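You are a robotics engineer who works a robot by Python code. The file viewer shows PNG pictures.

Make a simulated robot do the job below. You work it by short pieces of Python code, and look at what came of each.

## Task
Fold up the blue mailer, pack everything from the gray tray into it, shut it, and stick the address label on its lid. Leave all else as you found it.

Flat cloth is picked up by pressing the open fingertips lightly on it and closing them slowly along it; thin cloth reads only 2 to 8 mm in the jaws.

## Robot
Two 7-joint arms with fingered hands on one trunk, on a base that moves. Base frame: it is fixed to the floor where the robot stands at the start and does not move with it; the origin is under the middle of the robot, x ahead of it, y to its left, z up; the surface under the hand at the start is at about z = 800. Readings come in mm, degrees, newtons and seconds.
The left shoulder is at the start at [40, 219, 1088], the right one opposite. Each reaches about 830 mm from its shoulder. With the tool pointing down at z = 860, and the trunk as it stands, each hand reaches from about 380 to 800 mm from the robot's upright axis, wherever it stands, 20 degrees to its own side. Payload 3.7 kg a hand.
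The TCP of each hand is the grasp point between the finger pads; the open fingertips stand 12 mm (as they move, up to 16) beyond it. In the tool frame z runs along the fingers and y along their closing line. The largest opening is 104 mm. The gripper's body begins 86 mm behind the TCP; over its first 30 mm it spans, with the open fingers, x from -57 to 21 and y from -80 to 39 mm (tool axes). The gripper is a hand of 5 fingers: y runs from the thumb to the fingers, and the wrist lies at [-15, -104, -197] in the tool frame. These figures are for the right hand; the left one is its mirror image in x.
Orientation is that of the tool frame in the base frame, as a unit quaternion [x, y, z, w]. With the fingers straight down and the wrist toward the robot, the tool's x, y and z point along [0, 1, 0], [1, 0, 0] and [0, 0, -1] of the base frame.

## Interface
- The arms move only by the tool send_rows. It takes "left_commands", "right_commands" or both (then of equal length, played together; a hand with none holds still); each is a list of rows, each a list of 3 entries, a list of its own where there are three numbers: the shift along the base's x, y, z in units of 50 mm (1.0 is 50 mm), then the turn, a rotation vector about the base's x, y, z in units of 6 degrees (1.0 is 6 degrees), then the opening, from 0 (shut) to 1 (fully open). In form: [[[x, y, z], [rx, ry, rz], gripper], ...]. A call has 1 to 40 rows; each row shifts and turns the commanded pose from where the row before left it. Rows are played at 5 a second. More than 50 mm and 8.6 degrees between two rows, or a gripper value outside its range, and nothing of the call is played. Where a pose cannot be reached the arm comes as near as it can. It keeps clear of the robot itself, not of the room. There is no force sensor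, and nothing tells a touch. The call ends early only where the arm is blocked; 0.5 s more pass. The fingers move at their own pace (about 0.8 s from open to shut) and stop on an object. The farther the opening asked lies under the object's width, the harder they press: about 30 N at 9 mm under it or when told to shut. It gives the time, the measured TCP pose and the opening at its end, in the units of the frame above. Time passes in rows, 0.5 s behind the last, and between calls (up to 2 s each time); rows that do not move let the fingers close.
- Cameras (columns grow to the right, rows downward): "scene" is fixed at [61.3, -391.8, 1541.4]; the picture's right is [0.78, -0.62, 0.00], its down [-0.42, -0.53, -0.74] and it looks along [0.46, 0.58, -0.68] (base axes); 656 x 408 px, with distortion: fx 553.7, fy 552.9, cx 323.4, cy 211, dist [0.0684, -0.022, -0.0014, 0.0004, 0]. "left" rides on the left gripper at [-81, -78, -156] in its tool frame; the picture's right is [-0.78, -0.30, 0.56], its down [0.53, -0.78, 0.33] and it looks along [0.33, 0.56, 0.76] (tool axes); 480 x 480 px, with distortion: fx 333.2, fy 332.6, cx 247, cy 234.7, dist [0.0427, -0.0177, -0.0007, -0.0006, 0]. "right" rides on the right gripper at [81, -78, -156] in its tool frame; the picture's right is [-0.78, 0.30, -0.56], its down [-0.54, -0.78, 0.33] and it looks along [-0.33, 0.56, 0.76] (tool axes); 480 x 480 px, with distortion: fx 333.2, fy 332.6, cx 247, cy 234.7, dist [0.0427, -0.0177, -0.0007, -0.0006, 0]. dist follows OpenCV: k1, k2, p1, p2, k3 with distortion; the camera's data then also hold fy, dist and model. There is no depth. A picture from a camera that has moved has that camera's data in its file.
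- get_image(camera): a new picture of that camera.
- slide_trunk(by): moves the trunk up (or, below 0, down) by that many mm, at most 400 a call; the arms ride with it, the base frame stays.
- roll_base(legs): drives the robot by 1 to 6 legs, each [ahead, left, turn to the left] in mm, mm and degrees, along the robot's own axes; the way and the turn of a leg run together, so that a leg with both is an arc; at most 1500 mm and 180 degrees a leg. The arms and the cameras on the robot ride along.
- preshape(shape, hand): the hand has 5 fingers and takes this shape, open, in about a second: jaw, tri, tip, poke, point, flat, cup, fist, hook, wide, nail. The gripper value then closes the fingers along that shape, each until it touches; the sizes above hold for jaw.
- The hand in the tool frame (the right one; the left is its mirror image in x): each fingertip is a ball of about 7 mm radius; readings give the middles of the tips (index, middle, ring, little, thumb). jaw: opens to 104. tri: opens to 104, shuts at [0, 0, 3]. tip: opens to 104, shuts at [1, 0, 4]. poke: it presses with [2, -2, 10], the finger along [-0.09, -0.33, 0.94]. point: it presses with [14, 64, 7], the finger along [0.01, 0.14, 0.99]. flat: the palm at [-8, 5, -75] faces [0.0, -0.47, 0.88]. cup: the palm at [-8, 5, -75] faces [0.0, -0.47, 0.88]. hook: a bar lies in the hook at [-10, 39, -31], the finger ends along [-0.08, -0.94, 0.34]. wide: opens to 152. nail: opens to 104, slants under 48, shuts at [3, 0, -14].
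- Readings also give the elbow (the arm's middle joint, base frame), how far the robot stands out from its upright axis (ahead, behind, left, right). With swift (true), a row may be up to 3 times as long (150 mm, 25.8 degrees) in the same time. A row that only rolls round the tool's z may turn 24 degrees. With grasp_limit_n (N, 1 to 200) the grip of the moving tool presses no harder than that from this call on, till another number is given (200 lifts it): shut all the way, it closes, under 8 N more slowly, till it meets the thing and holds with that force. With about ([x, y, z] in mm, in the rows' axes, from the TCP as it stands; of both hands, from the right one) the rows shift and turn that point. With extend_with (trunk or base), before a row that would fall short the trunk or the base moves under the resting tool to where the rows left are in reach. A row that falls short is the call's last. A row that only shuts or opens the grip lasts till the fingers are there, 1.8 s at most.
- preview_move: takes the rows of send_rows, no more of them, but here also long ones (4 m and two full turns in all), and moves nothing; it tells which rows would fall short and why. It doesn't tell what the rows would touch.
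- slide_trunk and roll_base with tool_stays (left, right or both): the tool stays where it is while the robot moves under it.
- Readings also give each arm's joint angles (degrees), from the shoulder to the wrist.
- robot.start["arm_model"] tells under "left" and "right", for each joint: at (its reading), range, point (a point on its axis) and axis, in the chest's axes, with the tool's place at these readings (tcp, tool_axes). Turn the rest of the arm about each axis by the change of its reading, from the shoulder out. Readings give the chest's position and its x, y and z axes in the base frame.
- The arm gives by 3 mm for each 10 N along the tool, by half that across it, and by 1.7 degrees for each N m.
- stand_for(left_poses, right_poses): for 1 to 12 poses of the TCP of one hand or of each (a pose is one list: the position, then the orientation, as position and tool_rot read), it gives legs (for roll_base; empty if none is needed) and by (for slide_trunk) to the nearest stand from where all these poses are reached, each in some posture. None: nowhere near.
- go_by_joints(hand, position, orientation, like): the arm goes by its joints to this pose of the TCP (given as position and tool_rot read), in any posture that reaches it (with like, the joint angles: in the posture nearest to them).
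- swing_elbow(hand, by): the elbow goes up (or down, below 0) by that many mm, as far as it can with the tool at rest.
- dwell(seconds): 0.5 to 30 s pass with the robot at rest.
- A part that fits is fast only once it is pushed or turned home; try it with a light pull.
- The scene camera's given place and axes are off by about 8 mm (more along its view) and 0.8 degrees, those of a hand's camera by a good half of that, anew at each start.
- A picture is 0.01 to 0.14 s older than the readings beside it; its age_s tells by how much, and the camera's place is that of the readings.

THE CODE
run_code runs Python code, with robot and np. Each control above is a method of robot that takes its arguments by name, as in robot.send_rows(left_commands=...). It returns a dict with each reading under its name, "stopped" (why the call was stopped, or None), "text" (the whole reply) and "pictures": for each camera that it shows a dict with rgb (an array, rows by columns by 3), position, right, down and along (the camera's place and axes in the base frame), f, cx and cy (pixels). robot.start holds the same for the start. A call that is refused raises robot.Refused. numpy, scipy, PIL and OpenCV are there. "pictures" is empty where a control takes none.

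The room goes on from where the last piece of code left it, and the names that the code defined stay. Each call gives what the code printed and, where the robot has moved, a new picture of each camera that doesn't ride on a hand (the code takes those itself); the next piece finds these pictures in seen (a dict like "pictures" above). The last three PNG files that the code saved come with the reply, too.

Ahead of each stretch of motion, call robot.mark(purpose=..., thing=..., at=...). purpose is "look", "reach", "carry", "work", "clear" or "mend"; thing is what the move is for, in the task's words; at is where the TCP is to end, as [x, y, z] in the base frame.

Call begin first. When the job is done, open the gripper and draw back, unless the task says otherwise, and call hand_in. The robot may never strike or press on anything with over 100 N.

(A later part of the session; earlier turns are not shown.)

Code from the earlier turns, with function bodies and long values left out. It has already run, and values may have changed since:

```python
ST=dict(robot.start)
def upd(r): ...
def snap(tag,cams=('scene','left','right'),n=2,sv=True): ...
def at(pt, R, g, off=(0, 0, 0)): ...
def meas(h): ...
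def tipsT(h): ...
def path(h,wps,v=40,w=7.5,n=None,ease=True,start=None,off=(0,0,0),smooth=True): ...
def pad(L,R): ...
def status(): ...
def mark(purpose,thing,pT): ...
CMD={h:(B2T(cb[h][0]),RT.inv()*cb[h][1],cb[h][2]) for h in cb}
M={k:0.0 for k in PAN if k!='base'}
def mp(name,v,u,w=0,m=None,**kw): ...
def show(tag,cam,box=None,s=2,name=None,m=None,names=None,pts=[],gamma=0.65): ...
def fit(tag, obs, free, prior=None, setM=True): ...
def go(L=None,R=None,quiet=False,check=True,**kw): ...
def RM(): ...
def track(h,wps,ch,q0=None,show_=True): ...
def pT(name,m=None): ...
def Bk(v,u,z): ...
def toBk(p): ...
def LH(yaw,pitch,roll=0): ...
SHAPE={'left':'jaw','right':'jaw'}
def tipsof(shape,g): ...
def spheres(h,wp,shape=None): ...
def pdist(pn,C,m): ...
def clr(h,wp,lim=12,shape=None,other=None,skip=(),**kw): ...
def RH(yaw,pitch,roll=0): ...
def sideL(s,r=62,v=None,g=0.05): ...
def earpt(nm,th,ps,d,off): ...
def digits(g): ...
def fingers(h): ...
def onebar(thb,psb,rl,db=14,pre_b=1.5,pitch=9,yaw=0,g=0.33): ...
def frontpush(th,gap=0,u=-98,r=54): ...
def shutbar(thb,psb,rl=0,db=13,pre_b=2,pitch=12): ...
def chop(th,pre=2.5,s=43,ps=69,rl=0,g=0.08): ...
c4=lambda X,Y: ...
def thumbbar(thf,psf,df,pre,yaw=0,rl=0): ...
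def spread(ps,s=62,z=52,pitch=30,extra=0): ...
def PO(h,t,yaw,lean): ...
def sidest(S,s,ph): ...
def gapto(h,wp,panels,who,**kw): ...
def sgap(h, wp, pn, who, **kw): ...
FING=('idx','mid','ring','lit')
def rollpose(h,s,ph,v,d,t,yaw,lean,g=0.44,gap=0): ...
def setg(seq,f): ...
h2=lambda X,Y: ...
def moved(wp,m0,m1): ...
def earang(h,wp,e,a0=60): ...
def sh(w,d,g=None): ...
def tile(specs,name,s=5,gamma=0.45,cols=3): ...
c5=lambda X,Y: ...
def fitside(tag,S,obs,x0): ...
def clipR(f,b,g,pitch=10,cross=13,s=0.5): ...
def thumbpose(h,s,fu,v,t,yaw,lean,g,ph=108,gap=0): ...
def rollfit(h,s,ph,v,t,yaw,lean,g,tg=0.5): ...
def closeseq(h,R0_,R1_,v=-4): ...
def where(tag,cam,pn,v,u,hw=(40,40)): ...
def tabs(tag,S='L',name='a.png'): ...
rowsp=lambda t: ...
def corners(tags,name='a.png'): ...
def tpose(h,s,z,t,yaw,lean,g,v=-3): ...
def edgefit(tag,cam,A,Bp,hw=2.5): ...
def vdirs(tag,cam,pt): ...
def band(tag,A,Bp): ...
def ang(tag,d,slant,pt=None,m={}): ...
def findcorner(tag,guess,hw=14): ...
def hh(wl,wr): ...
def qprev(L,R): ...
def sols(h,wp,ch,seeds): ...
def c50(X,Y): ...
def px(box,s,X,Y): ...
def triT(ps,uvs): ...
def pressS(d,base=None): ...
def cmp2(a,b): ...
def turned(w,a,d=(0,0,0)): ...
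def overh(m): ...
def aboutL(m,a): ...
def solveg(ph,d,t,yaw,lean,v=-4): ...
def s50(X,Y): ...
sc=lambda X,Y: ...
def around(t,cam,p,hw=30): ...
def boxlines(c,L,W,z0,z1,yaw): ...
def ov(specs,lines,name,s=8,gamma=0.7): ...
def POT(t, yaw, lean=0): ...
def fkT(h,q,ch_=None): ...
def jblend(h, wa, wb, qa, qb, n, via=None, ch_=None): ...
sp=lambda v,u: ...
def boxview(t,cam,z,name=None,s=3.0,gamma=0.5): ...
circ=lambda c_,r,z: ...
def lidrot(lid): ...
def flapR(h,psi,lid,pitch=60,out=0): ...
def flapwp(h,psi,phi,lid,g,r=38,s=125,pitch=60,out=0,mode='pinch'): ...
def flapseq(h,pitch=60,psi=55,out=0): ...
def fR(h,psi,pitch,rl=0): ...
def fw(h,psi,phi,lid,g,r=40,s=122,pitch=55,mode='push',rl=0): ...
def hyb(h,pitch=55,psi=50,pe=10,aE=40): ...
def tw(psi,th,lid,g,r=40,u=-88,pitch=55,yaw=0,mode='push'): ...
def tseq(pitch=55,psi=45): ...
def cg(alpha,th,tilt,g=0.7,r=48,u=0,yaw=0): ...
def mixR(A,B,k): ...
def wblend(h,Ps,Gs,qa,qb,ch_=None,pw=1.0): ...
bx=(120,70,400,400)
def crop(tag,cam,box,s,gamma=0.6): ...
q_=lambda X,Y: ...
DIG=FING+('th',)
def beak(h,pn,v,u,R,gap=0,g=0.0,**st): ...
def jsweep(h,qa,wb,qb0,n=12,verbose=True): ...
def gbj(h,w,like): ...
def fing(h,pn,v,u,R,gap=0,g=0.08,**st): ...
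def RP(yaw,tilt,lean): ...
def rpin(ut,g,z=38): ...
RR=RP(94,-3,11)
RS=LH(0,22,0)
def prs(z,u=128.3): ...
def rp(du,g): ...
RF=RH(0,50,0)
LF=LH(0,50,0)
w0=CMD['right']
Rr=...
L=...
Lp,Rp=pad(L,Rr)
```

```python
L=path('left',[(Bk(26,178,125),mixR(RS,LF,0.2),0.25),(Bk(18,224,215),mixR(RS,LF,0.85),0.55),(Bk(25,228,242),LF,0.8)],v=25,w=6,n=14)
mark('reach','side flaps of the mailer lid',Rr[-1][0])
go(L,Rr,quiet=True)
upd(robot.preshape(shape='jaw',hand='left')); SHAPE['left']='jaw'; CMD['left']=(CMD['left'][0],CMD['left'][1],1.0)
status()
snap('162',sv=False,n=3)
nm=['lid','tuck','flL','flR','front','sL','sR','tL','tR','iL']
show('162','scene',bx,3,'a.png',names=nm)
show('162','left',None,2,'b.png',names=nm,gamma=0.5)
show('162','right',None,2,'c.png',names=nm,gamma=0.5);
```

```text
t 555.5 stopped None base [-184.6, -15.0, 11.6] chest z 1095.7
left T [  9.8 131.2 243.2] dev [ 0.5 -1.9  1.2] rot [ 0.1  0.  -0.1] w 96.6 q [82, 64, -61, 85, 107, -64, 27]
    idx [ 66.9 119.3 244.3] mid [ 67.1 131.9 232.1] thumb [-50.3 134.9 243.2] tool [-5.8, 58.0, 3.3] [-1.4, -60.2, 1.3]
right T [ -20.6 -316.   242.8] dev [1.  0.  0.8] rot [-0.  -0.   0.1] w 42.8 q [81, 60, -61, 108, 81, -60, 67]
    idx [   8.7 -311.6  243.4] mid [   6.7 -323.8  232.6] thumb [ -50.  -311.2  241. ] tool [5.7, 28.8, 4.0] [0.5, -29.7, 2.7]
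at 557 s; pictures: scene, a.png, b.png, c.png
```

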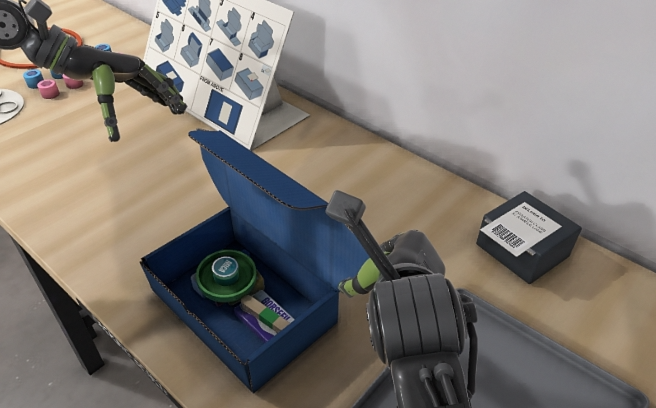

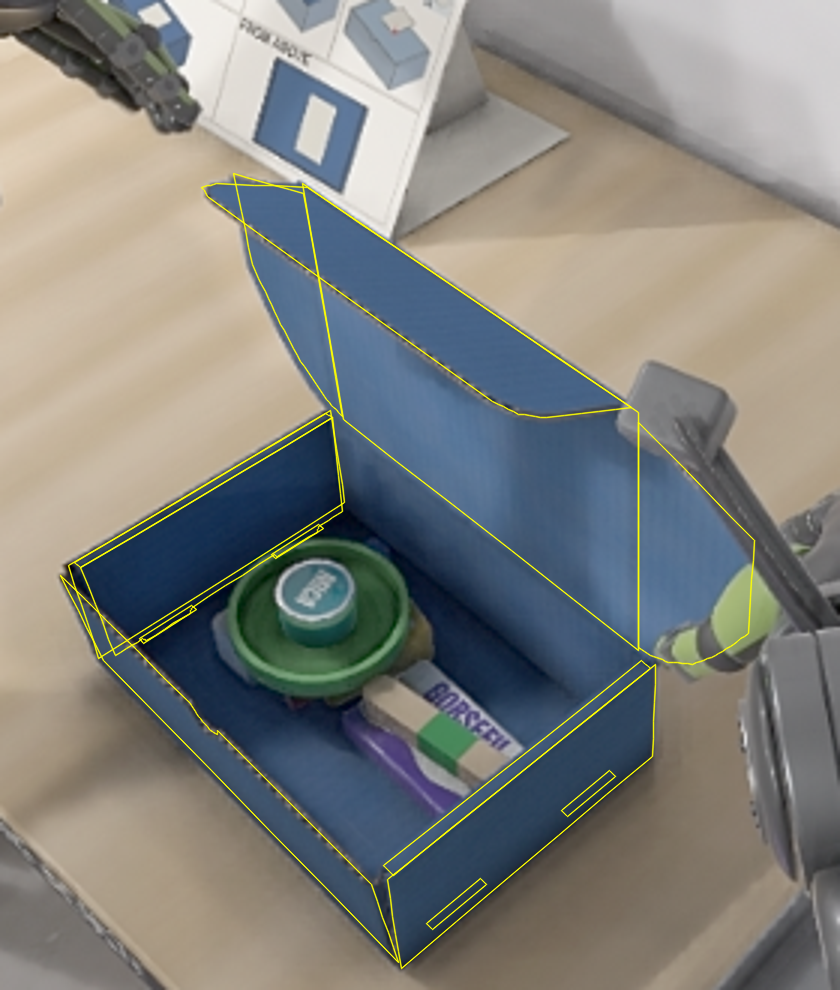

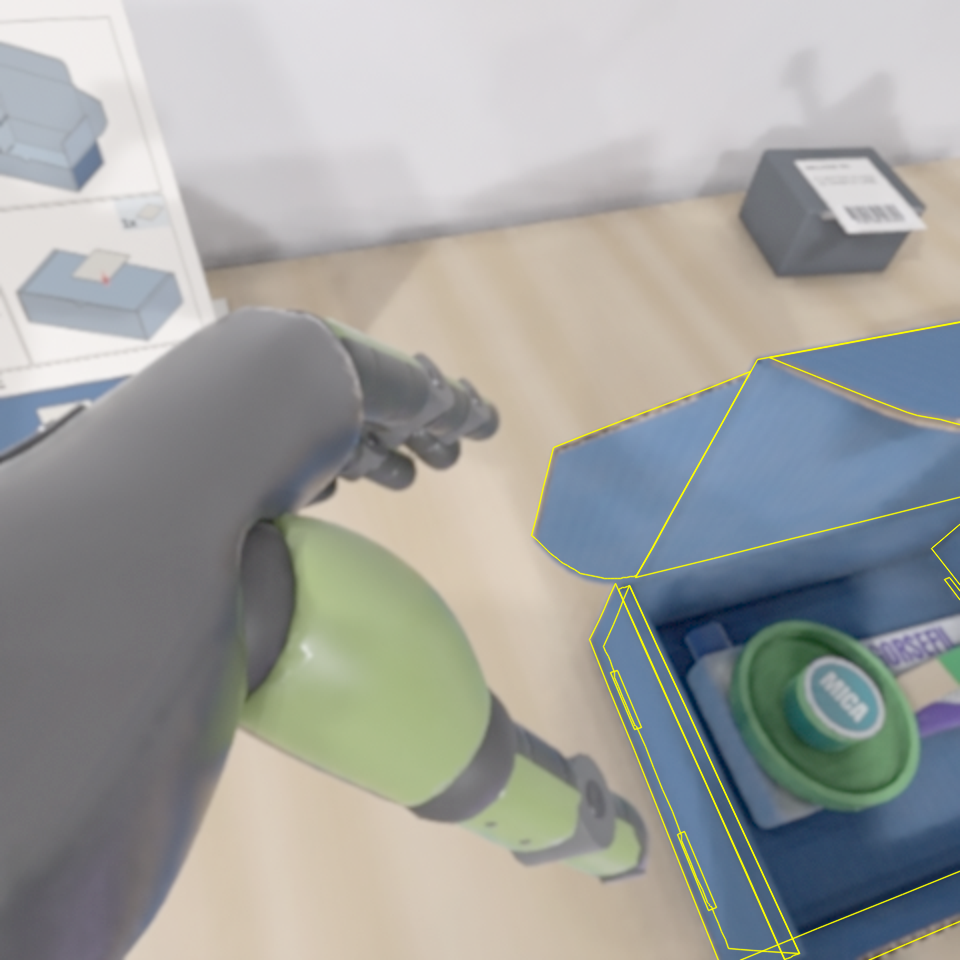

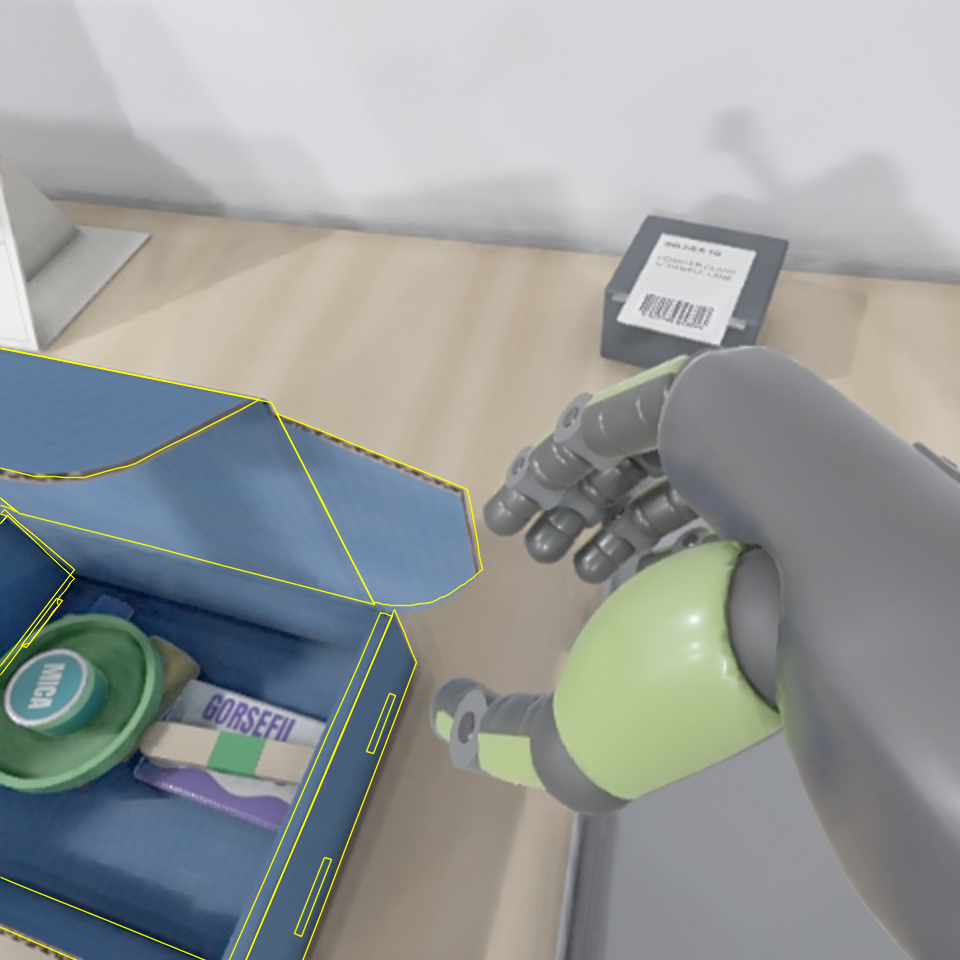

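```python
l0=M['lid']; M.update(flL=0,flR=0)
def cl(h,psi,phi,g=0,r=40,s=120,lid=None): return fw(h,psi,phi,l0 if lid is None else lid,g,r=r,s=s,pitch=50,mode='pinch')[0]
PP={}
for h in('left','right'):
    w=cl(h,0,0,0.36); z=w[1].apply([0,0,1])
    PP[h]=path(h,[(w[0]-z*68+RM().apply([-8,0,0]),w[1],0.44),(w[0]-z*35,w[1],0.42),w],v=26,n=9)
    print(h,[clr(h,x,8) for x in PP[h] if clr(h,x,8)])
FL=[cl('left',a+4,a) for a in(0,8,16,24,32,40,48,56,62)]; FR=[cl('right',a+4,a) for a in(0,8,16,24,32,40,48,56,62)]
for a,x,y in zip((0,8,16,24,32,40,48,56,62),FL,FR): print(a,clr('left',x,15,other=y,flL=a,flR=a),'|',clr('right',y,15,other=x,flL=a,flR=a))
print(qprev(PP['left']+FL,PP['right']+FR))
```

```text
left []
right []
0 flL:ring6 -2 | flR:ring6 -2
8 flL:ring6 -2 | flR:ring6 -2
16 flL:ring6 -2 | flR:ring6 -2
24 flL:ring6 -2 | flR:ring6 -2
32 flL:ring6 -2 | flR:ring6 -2
40 flL:ring6 -2 | flR:ring6 -2
48 flL:ring6 -2 | flR:ring6 -2
56 flL:ring6 -2 | flR:ring6 -2
62 flL:ring6 -2 | flR:ring6 -2
ok
at 559 s; pictures: scene
```

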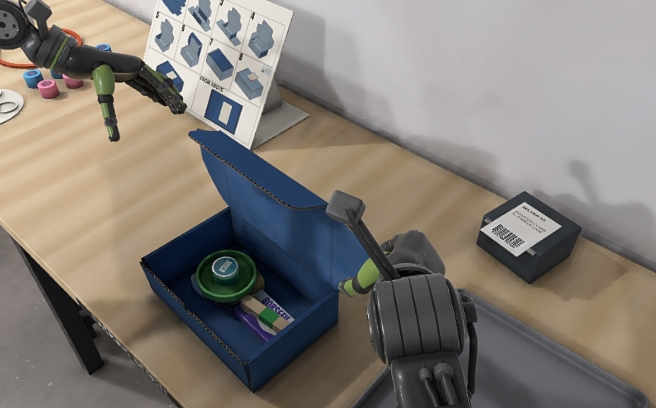

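```python
L=PP['left']+[(PP['left'][-1][0],PP['left'][-1][1],0.0)]; Rr=PP['right']+[(PP['right'][-1][0],PP['right'][-1][1],0.0)]
mark('reach','side flaps of the mailer lid',Rr[-1][0])
go(L,Rr,grasp_limit_n=22)
snap('163',sv=False)
print(ST['left_fingertips'],ST['right_fingertips'])
show('163','scene',bx,3,'a.png',names=nm)
show('163','left',None,2,'b.png',names=nm,gamma=0.5)
show('163','right',None,2,'c.png',names=nm,gamma=0.5);
```

```text
t 563.8 stopped None base [-184.6, -15.0, 11.6] chest z 1085.5
left T [ 63.3  60.  197.6] dev [ 1.3 -0.5 -1.4] rot [ 0.1 -0.  -0.1] w 0.0 q [81, 51, -64, 79, 99, -58, 31]
    idx [ 67.   51.6 198.3] mid [ 68.4  67.3 188.1] thumb [ 55.9  59.1 195.3] tool [-6.6, 4.5, 4.6] [0.3, -7.2, 2.8]
right T [  32.5 -258.   197. ] dev [-0.4  1.2 -2. ] rot [-0.  -0.   0.1] w 0.0 q [79, 47, -65, 99, 72, -57, 70]
    idx [  36.5 -251.1  197.2] mid [  35.8 -264.2  187.6] thumb [  24.3 -255.7  195.3] tool [5.7, 3.4, 4.5] [0.1, -8.3, 2.3]
[[-6.6, 4.5, 4.6], [12.0, 4.4, 2.3], [26.9, 4.8, 0.1], [42.6, 2.0, -12.9], [0.3, -7.2, 2.8]] [[5.7, 3.4, 4.5], [-10.5, 3.9, 3.4], [-27.7, 4.2, -0.5], [-42.2, 1.4, -12.0], [0.1, -8.3, 2.3]]
at 564 s; pictures: scene, a.png, b.png, c.png
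```

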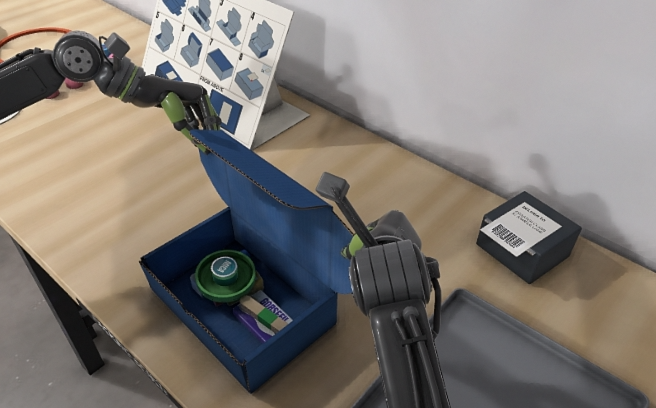

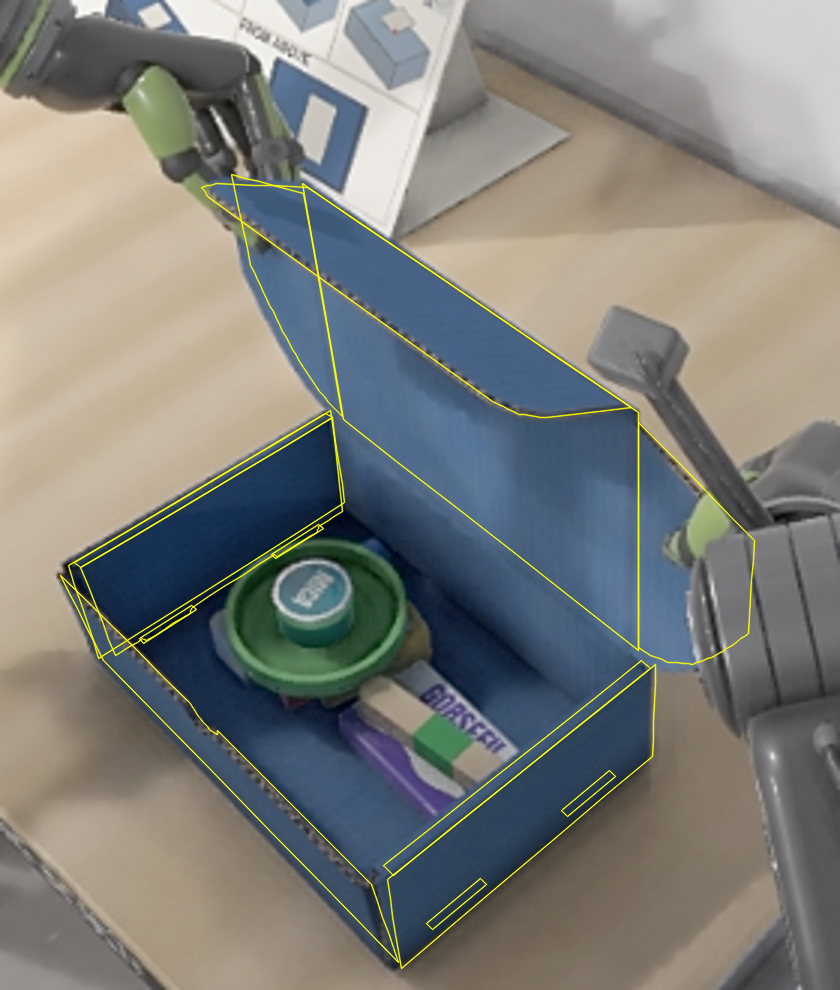

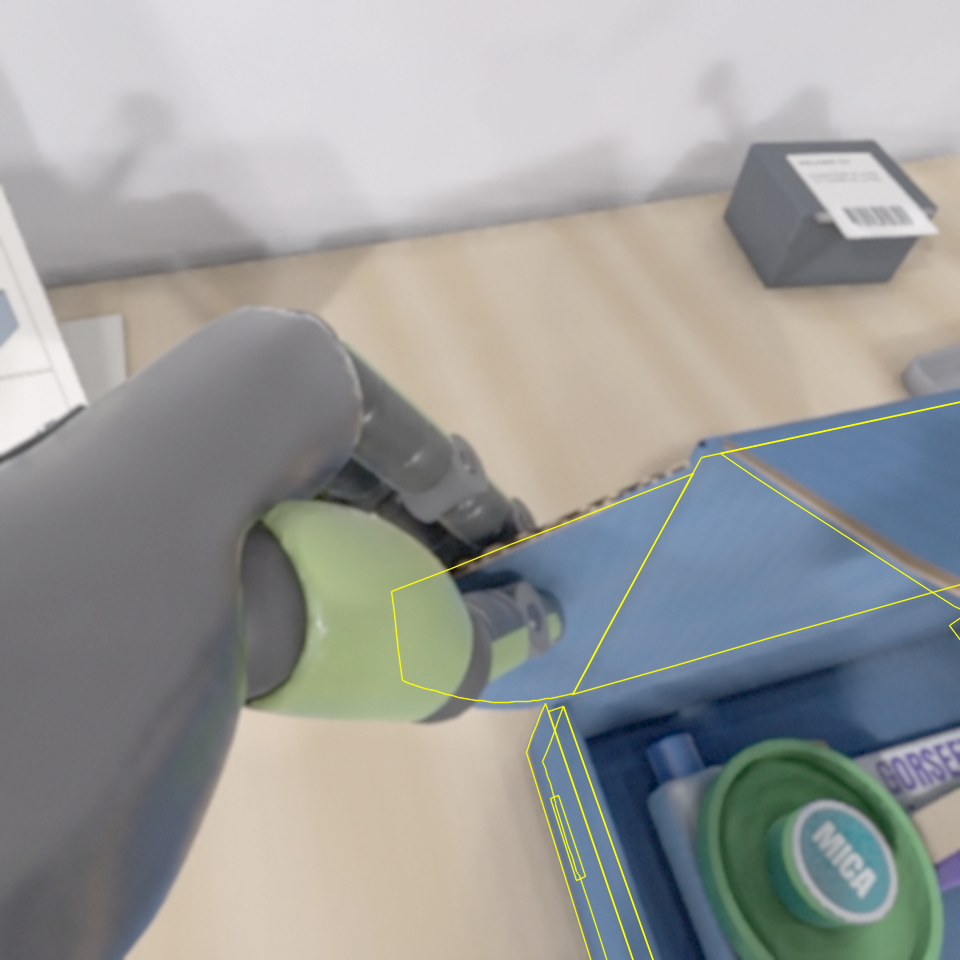

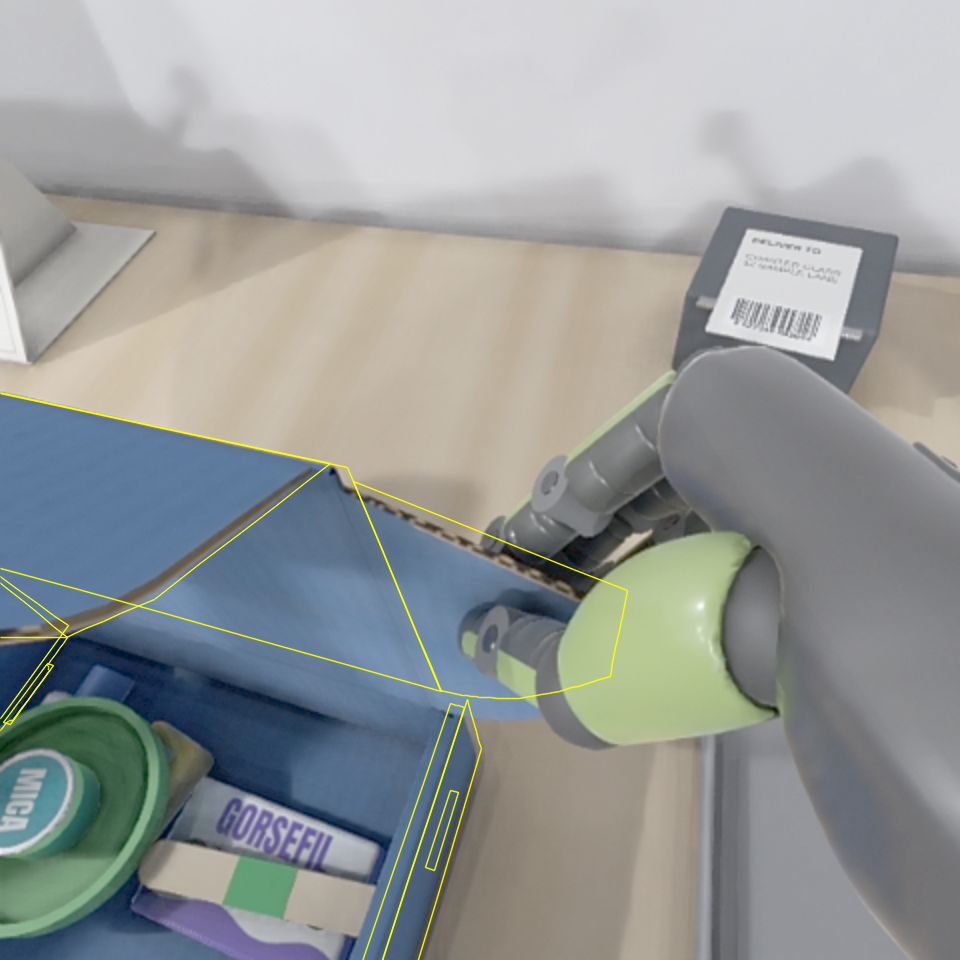

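```python
obs=[('left','lid',331,120.5,h2(701,441)),('right','lid',331,-120.5,h2(338,469)),('right','sR',86.5,-210,h2(463,712)),('left','sL',86.5,210,h2(548,708)),('scene','sR',-86.5,-132.5,px(bx,3,391,968)),('scene','front',-85.5,129.5,px(bx,3,97,655)),('scene','lid',331,-120.5,px(bx,3,634,411)),('scene','sR',86.5,-132.5,px(bx,3,648,761))]
fit('163',obs,['dv','du','yaw','lid'])
l0=M['lid']
RS_={}
for h,F in(('left','flL'),('right','flR')):
    Rm,tm=pT(F); c=Rm.T@(CMD[h][0]-tm); print(h,'cmd in flap',np.round(c,1)); RS_[h]=(abs(c[1])-120.5,c[0]-163.5)
def cl2(h,psi,phi,g=0,dr=0): return cl(h,psi,phi,g,r=RS_[h][0]+dr,s=RS_[h][1])
ang=(5,12,19,26,32)
FL=[cl2('left',a+2,a) for a in ang]; FR=[cl2('right',a+2,a) for a in ang]
print(np.round(FL[0][0]-CMD['left'][0],1),np.round(FR[0][0]-CMD['right'][0],1))
mark('work','side flaps of the mailer lid',FR[-1][0])
go(FL,FR)
snap('164',sv=False); M.update(flL=32,flR=32)
print(ST['left_fingertips'],ST['right_fingertips'])
show('164','scene',bx,3,'a.png',names=nm)
show('164','left',None,2,'b.png',names=nm,gamma=0.5)
show('164','right',None,2,'c.png',names=nm,gamma=0.5);
```

```text
{'dv': -39.5, 'du': -90.0, 'yaw': -6.2, 'lid': 0.4} res [3.9 3.5 0.7 1.5 1.6 1.1 1.1 1.3]
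left cmd in flap [283.5 160.6   3.8]
right cmd in flap [ 283.5 -160.4   -1.7]
[-0.7 -0.1  0. ] [-6.1  0.8  0. ]
t 565.5 stopped None base [-184.6, -15.0, 11.6] chest z 1088.8
left T [ 43.8  57.2 198.6] dev [ 0.9  0.8 -0.5] rot [ 0.2 -0.2 -0.2] w 0.0 q [84, 57, -72, 106, 58, -61, 95]
    idx [ 50.3  54.4 197.3] mid [ 46.   66.3 189. ] thumb [ 38.   53.5 195.5] tool [-3.4, 4.4, 4.5] [1.5, -6.9, 2.7]
right T [  10.7 -250.2  199.1] dev [ 0.9  0.4 -0. ] rot [-0.5 -0.4  0.3] w 0.0 q [81, 40, -70, 116, 40, -88, 121]
    idx [  17.5 -247.3  198.9] mid [  10.8 -257.   189.1] thumb [   4.7 -245.2  197.5] tool [4.9, 3.4, 4.4] [-1.0, -7.8, 1.2]
[[-3.4, 4.4, 4.5], [11.6, 6.1, 2.9], [27.9, 7.2, 1.0], [42.6, 2.0, -12.9], [1.5, -6.9, 2.7]] [[4.9, 3.4, 4.4], [-10.4, 4.3, 4.4], [-27.2, 5.6, 1.1], [-42.2, 1.4, -12.0], [-1.0, -7.8, 1.2]]
at 565 s; pictures: scene, a.png, b.png, c.png
```

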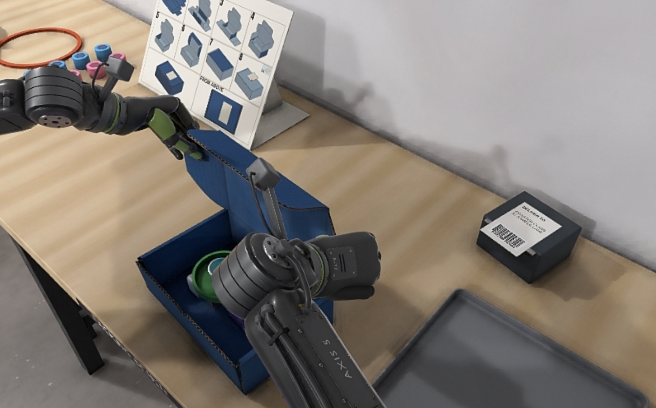

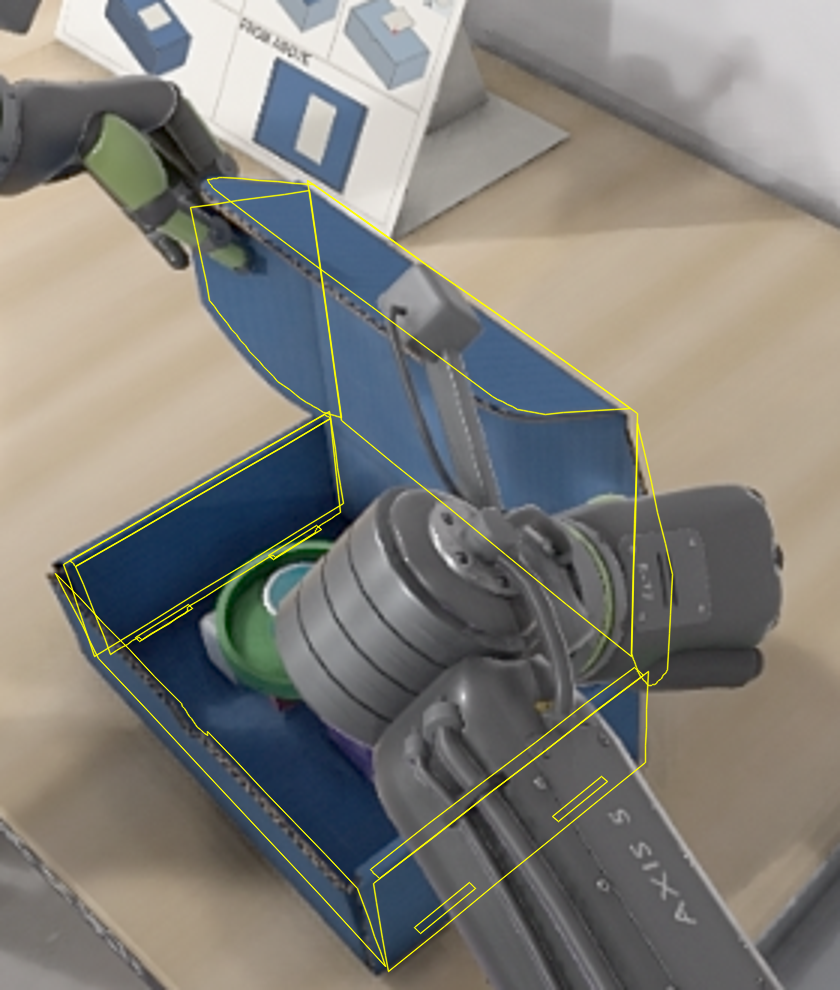

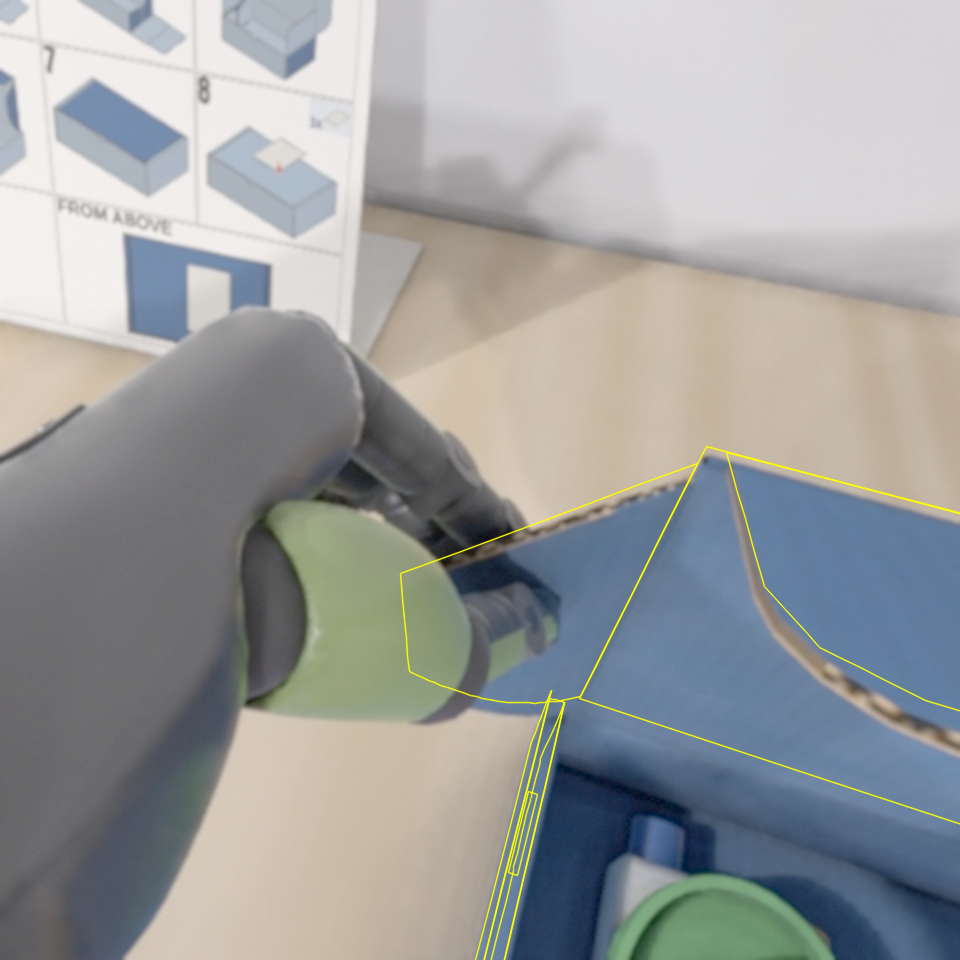

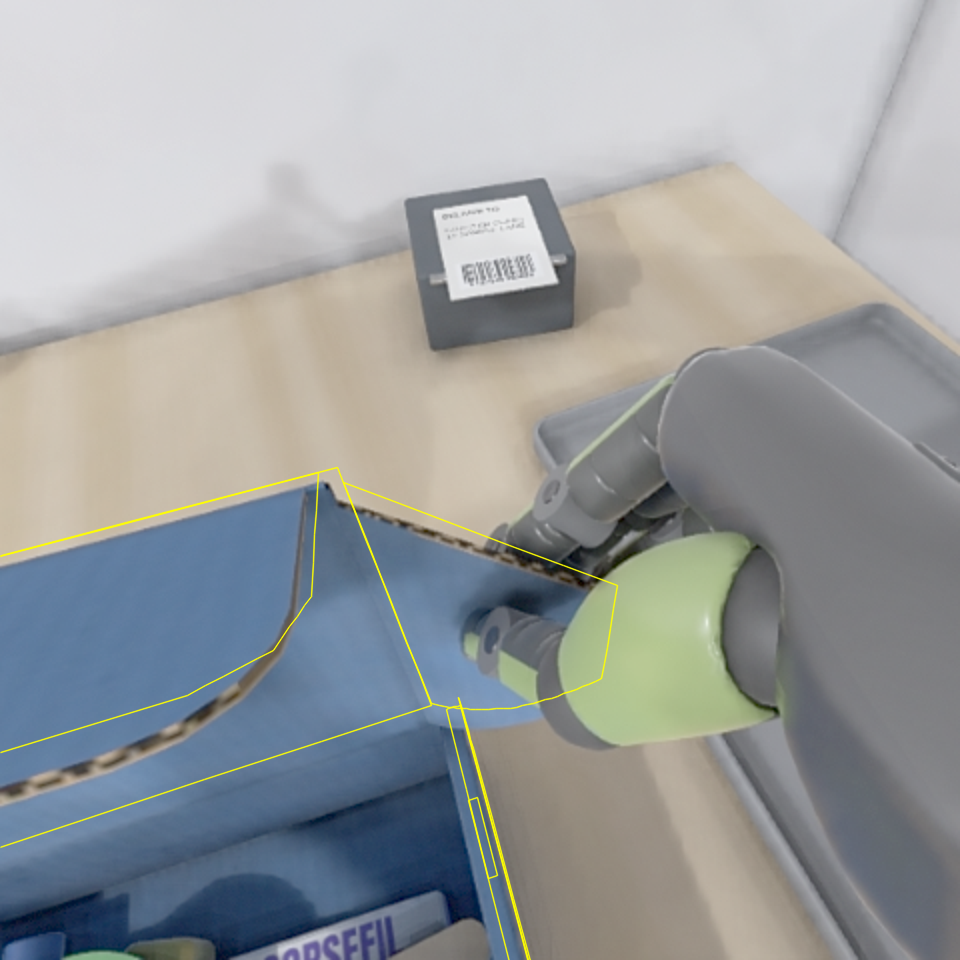

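```python
ang=(39,46,53,60,66,72,78)
FL=[cl2('left',a+2,a) for a in ang]; FR=[cl2('right',a+2,a) for a in ang]
for k,(a,x,y) in enumerate(zip(ang,FL,FR)): print(a,hh(x,y),clr('left',x,15,other=y,flL=a,flR=a),'|',clr('right',y,15,other=x,flL=a,flR=a),qprev(FL[:k+1],FR[:k+1]))
track('right',FR,None);
```

```text
39 (206, 'cam', 'cam') flL:mid6 -1 | flR:mid6 -1 ok
46 (177, 'cam', 'cam') flL:mid6 -1 | flR:mid6 -1 ok
53 (149, 'cam', 'cam') flL:mid6 -1 | flR:mid6 -1 ok
60 (121, 'cam', 'cam') flL:mid6 -1 | flR:mid6 -1 ok
66 (94, 'wr', 'wr') flL:mid6 -1 | flR:mid6 -1 ok
72 (52, 'wr', 'wr') flL:mid6 -1 | flR:mid6 -1 ok
78 (11, 'wr', 'wr') flL:mid6 -1, HAND:wr-wr 11 | flR:mid6 -1, HAND:wr-wr 11 ok
r [  71   31  -57  115   31 -102  119] err 0.0 margin 13 elbow [-243. -516.  209.] wrist [-166. -265.  341.]
r [  65   23  -50  114   19 -113  116] err 0.0 margin 2 elbow [-235. -473.  175.] wrist [-170. -240.  341.]
r [  76   25  -63  112   27 -115  133] err 0.0 margin 0 elbow [-222. -480.  225.] wrist [-171. -215.  341.]
r [  88   24  -78  109   39 -115  149] err 0.0 margin 0 elbow [-213. -474.  283.] wrist [-169. -190.  341.]
r [  95   21  -87  106   47 -115  160] err 0.0 margin 0 elbow [-208. -458.  320.] wrist [-165. -169.  341.]
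r [ 101   17  -93  102   54 -115  168] err 0.0 margin 0 elbow [-207. -437.  347.] wrist [-159. -148.  341.]
r [ 104   13  -96   97   59 -115  172] err 7.6 margin 0 elbow [-206. -418.  362.] wrist [-145. -132.  344.]
at 565 s; pictures: scene
```

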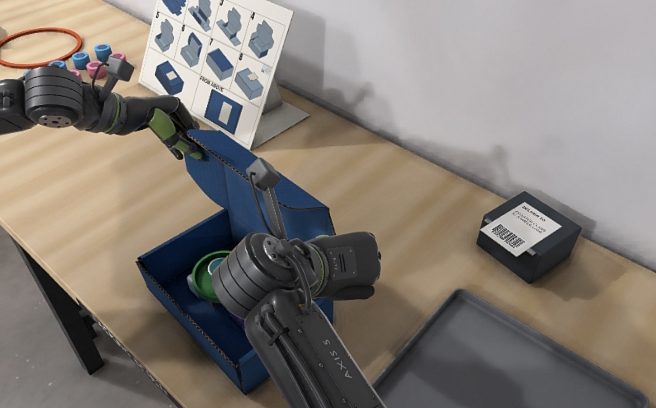

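```python
mark('work','side flaps of the mailer lid',FR[4][0])
go(FL[:5],FR[:5])
snap('165',sv=False); M.update(flL=64,flR=64)
print(ST['left_fingertips'],ST['right_fingertips'])
show('165','scene',bx,3,'a.png',names=nm)
show('165','left',None,2,'b.png',names=nm,gamma=0.5)
show('165','right',None,2,'c.png',names=nm,gamma=0.5);
```

```text
t 567.0 stopped None base [-184.6, -15.0, 11.6] chest z 1086.5
left T [ 26.1  41.2 200.9] dev [0.3 0.7 1.7] rot [0.2 0.  0. ] w 0.0 q [87, 43, -76, 113, 40, -99, 136]
    idx [ 33.2  43.9 200.1] mid [ 22.8  49.9 191.3] thumb [ 24.5  35.7 198.4] tool [-3.3, 5.7, 3.8] [0.7, -5.6, 2.7]
right T [  -3.6 -230.9  197.9] dev [-0.   0.6 -1.3] rot [-0.8 -0.3  0.1] w 0.0 q [96, 21, -87, 107, 47, -116, 160]
    idx [   3.7 -232.3  197.7] mid [  -7.8 -236.3  188.2] thumb [  -5.7 -223.4  196.2] tool [4.9, 3.4, 4.4] [-1.0, -7.8, 1.2]
[[-3.3, 5.7, 3.8], [11.6, 6.1, 2.9], [28.0, 5.4, -0.1], [42.6, 2.0, -12.9], [0.7, -5.6, 2.7]] [[4.9, 3.4, 4.4], [-10.6, 3.9, 3.9], [-26.6, 5.2, -0.1], [-42.2, 1.4, -12.0], [-1.0, -7.8, 1.2]]
at 567 s; pictures: scene, a.png, b.png, c.png
```

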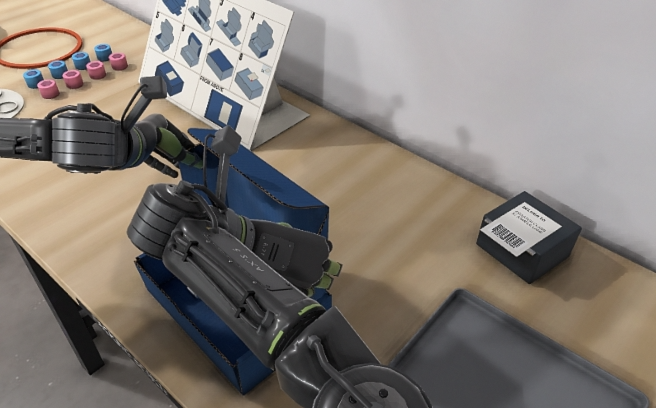

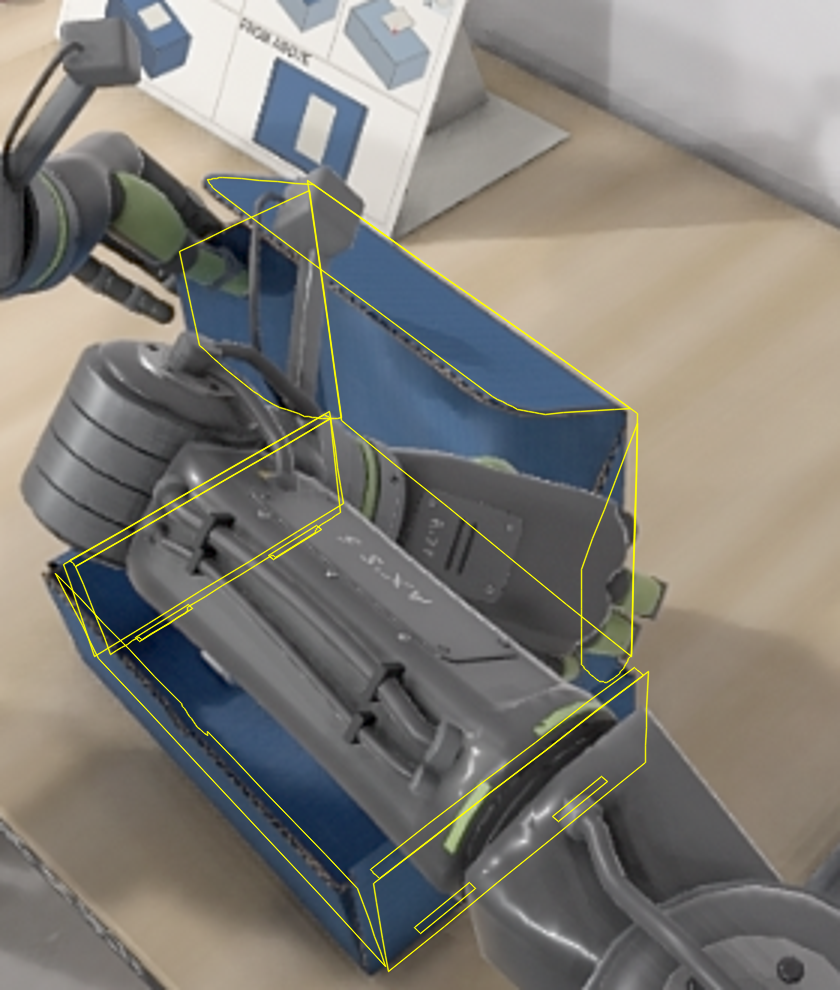

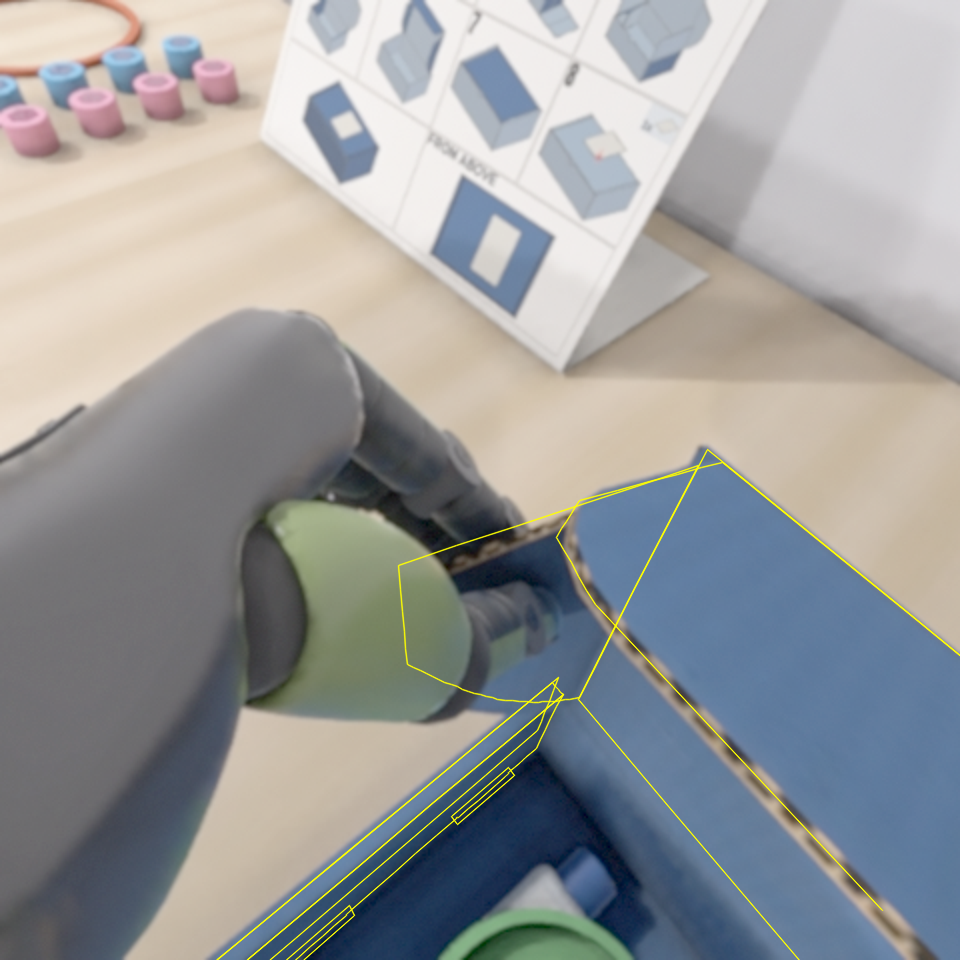

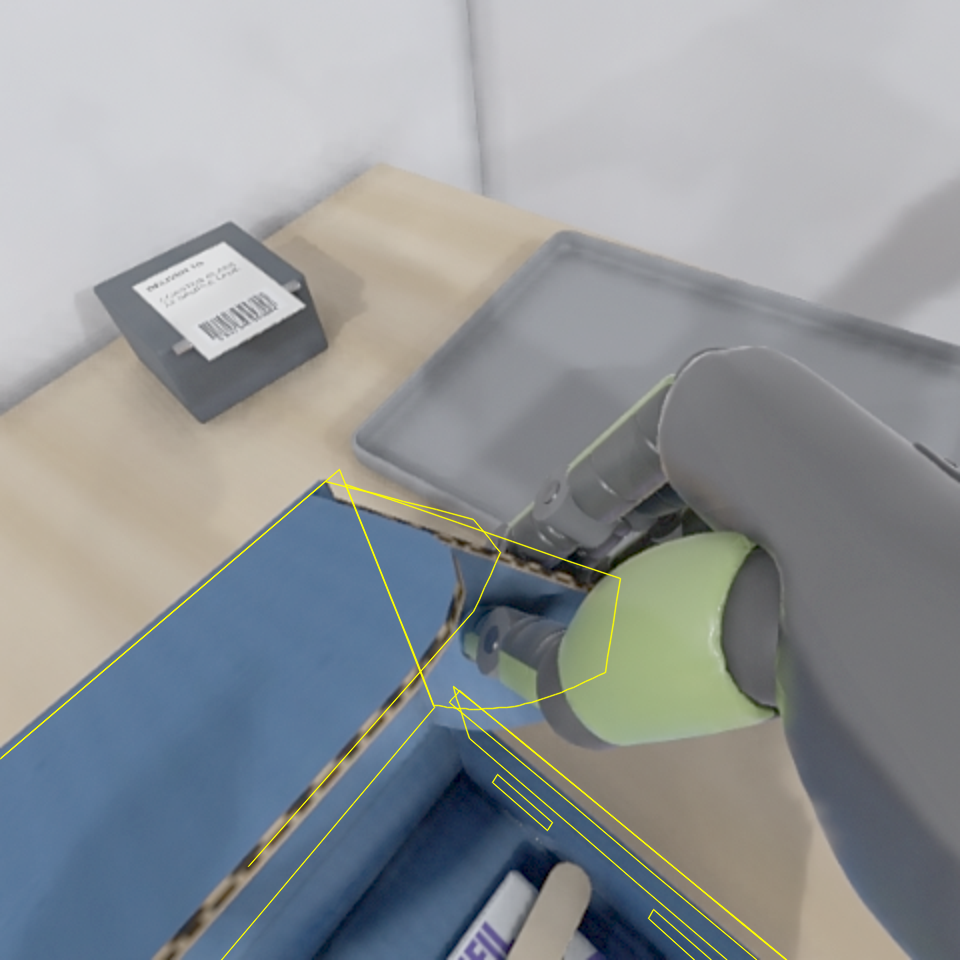

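```python
obs=[('left','lid',331,120.5,h2(703,446)),('right','lid',331,-120.5,h2(323,481)),('scene','sR',-86.5,-132.5,px(bx,3,373,974)),('scene','front',-85.5,129.5,px(bx,3,88,658)),('scene','lid',331,-120.5,px(bx,3,629,411)),('scene','front',-163.5,129.5,px(bx,3,45,573)),('scene','flL',301.5,190,px(bx,3,177,255))]
fit('165',obs,['dv','du','yaw','lid','flL'])
l0=M['lid']
def bk(h,psi,phi,gap=0,r=54,s=116,lid=None,pitch=55,g=0.06,rl=0):
    sg=1 if h=='left' else -1; F='flL' if h=='left' else 'flR'; R=fR(h,psi,pitch,rl); st={F:phi,'lid':l0 if lid is None else lid}
    tip=tipsof('jaw',g)[4]; p=mp(F,163.5+s,sg*(120.5+r),0,**st); n=mp(F,163.5+s,sg*(120.5+r),-1,**st)-p; o=30
    for k in range(25): o-=0.8*(gapto(h,at(p+n*o,R,g,tip),[F],DIG,**st)-gap)
    return at(p+n*o,R,g,tip),st
for psi,phi in[(-10,33),(0,33),(10,33),(5,50),(12,65),(20,80),(25,97),(20,97)]:
    w,st=bk('right',psi,phi); N,C,r=spheres('right',w); m=dict(M); m.update(st); d=pdist('flR',C,m)-r
    o=np.argsort(d)[:4]; print(psi,phi,np.round(toBk(w[0])),[(N[i],round(d[i],1)) for i in o])
```

```text
{'dv': -44.5, 'du': -86.5, 'yaw': -6.2, 'lid': -1.8, 'flL': 71.1} res [4.1 3.7 0.3 0.5 1.7 0.5 0.6]
-10 33 [  82. -171.  198.] [('th5', np.float64(0.0)), ('th6', np.float64(1.7)), ('th4', np.float64(2.9)), ('idx6', np.float64(13.3))]
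0 33 [  83. -174.  198.] [('th5', np.float64(-0.0)), ('th4', np.float64(1.6)), ('th6', np.float64(3.6)), ('th3', np.float64(12.8))]
10 33 [  84. -177.  198.] [('th5', np.float64(-0.0)), ('th4', np.float64(0.0)), ('th6', np.float64(5.5)), ('th3', np.float64(11.2))]
5 50 [  67. -165.  199.] [('th5', np.float64(0.0)), ('th6', np.float64(1.2)), ('th4', np.float64(3.3)), ('idx6', np.float64(12.2))]
12 65 [  57. -155.  199.] [('th6', np.float64(0.0)), ('th5', np.float64(0.5)), ('th4', np.float64(4.7)), ('idx6', np.float64(8.3))]
20 80 [  50. -143.  200.] [('th6', np.float64(0.0)), ('th5', np.float64(1.9)), ('idx6', np.float64(5.8)), ('th4', np.float64(6.9))]
25 97 [  47. -128.  200.] [('th6', np.float64(0.0)), ('idx6', np.float64(1.4)), ('th5', np.float64(4.0)), ('idx5', np.float64(9.2))]
20 97 [  47. -128.  200.] [('idx6', np.float64(0.0)), ('th6', np.float64(0.6)), ('th5', np.float64(5.3)), ('idx5', np.float64(7.6))]
at 567 s; pictures: none, as the robot has not moved
```

```python
def ip(h,psi,phi,gap=0,r=54,s=116,lid=None,pitch=50,g=0.36,rl=0):
    sg=1 if h=='left' else -1; F='flL' if h=='left' else 'flR'; R=fR(h,psi,pitch,rl); st={F:phi,'lid':l0 if lid is None else lid}
    tip=tipsof('jaw',g)[0]*[-sg,1,1]; p=mp(F,163.5+s,sg*(120.5+r),0,**st); n=mp(F,163.5+s,sg*(120.5+r),-1,**st)-p; o=30
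    for k in range(25): o-=0.8*(gapto(h,at(p+n*o,R,g,tip),[F],FING,**st)-gap)
    return at(p+n*o,R,g,tip),st
lE=180-M['back']-36
for psi,phi,lid in[(25,34,None),(12,34,None),(0,34,None),(8,50,None),(8,65,None),(8,80,None),(8,97,None),(8,97,20),(8,97,40),(8,97,lE)]:
    w,st=ip('right',psi,phi,lid=lid); N,C,r=spheres('right',w); m=dict(M); m.update(st); d=pdist('flR',C,m)-r
    o=np.argsort(d)[:4]; th=min(d[i] for i in range(len(N)) if N[i].startswith('th'))
    print(psi,phi,lid,np.round(toBk(w[0])),[(N[i],round(float(d[i]),1)) for i in o],'thumb',round(th),clr('right',w,20,skip=('flR',),other=ip('left',psi,phi,lid=lid)[0],**st))
```

```text
25 34 None [  42. -165.  195.] [('idx6', 0.0), ('mid6', 2.4), ('idx5', 2.8), ('idx4', 4.9)] thumb 35 
12 34 None [  42. -171.  195.] [('idx6', 0.0), ('idx5', 4.4), ('mid6', 5.2), ('idx4', 8.1)] thumb 32 
0 34 None [  43. -177.  195.] [('idx6', 0.0), ('idx5', 5.6), ('mid6', 7.6), ('idx4', 10.7)] thumb 29 
8 50 None [  29. -165.  195.] [('idx6', -0.0), ('idx5', 6.4), ('mid6', 8.9), ('idx4', 12.2)] thumb 28 
8 65 None [  20. -154.  196.] [('idx6', -0.0), ('idx5', 7.3), ('mid6', 10.9), ('idx4', 14.3)] thumb 28 
8 80 None [  14. -141.  196.] [('idx6', -0.0), ('idx5', 7.7), ('mid6', 12.3), ('idx4', 15.3)] thumb 29 
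8 97 None [  11. -125.  196.] [('idx6', 0.0), ('idx5', 7.5), ('mid6', 12.7), ('idx4', 15.1)] thumb 32 
8 97 20 [ -29. -125.  170.] [('idx6', 0.0), ('idx5', 7.1), ('mid6', 13.2), ('idx4', 14.1)] thumb 30 
8 97 40 [ -55. -125.  133.] [('idx6', 0.0), ('idx5', 6.7), ('idx4', 13.4), ('mid6', 13.6)] thumb 23 
8 97 54.81111245261768 [ -66. -125.  102.] [('idx6', -0.0), ('idx5', 6.5), ('idx4', 13.0), ('mid6', 13.8)] thumb 20 front:th6 14, eFR:mid6 7, sR:mid6 6, tR:mid6 5, iR:mid6 8
at 567 s; pictures: none, as the robot has not moved
```

```python
kw_=dict(r=53,s=126)
for h,F in(('left','flL'),('right','flR')):
    Rm,tm=pT(F,{**M,F:66}); c=Rm.T@(CMD[h][0]-tm); print(h,'cmd in flap',np.round(c,1))
SQ={}
for h,F in(('left','flL'),('right','flR')):
    # stay on the arcs used so far while pinched
    cur=CMD[h]; a66=cl2(h,68,66); d=cur[0]-a66[0]
    b=[sh(cl2(h,a+2,a),d) for a in(58,50,42)]+[sh(cl2(h,37,35),d,0.14)]
    SQ[h]=b+[ip(h,30,34,gap=7,r=47,s=123,g=0.3)[0],ip(h,23,34,gap=8,g=0.36,**kw_)[0],ip(h,15,34,gap=7,g=0.36,**kw_)[0],ip(h,8,34,gap=5,g=0.36,**kw_)[0]]
    print(h,[np.round(toBk(w[0])).tolist() for w in SQ[h]])
    print([clr(h,w,8,**{F:34}) for w in SQ[h][3:]])
lE=180-M['back']-39
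PU={h:[ip(h,8,a,**kw_)[0] for a in(42,52,62,72,81,89,95)] for h in SQ}
LO={h:[ip(h,8,a,lid=l,**kw_)[0] for a,l in zip(np.linspace(95,99,9)[1:],np.linspace(l0,lE,9)[1:])] for h in SQ}
print(qprev(SQ['left']+PU['left']+LO['left'],SQ['right']+PU['right']+LO['right']))
print(clr('right',LO['right'][-1],20,other=LO['left'][-1],lid=lE,flR=99,flL=99))
```

```text
left cmd in flap [282.2 158.9   3.5]
right cmd in flap [ 282.2 -160.8   -2. ]
left [[59.0, 139.0, 199.0], [62.0, 143.0, 199.0], [66.0, 147.0, 199.0], [70.0, 150.0, 199.0], [55.0, 163.0, 201.0], [50.0, 170.0, 205.0], [49.0, 173.0, 205.0], [47.0, 175.0, 205.0]]
['flL:mid6 4', 'flL:idx6 7', 'flL:idx6 8', 'flL:idx6 7', 'flL:idx6 5']
right [[59.0, -145.0, 199.0], [62.0, -149.0, 199.0], [66.0, -153.0, 199.0], [70.0, -156.0, 199.0], [55.0, -163.0, 201.0], [50.0, -170.0, 205.0], [49.0, -173.0, 205.0], [47.0, -175.0, 205.0]]
['flR:th6 5', 'flR:idx6 7', 'flR:idx6 8', 'flR:idx6 7', 'flR:idx6 5']
ok
flR:idx6 0, eFR:ring6 19, sR:ring6 17, tR:ring6 17
at 567 s; pictures: scene
```

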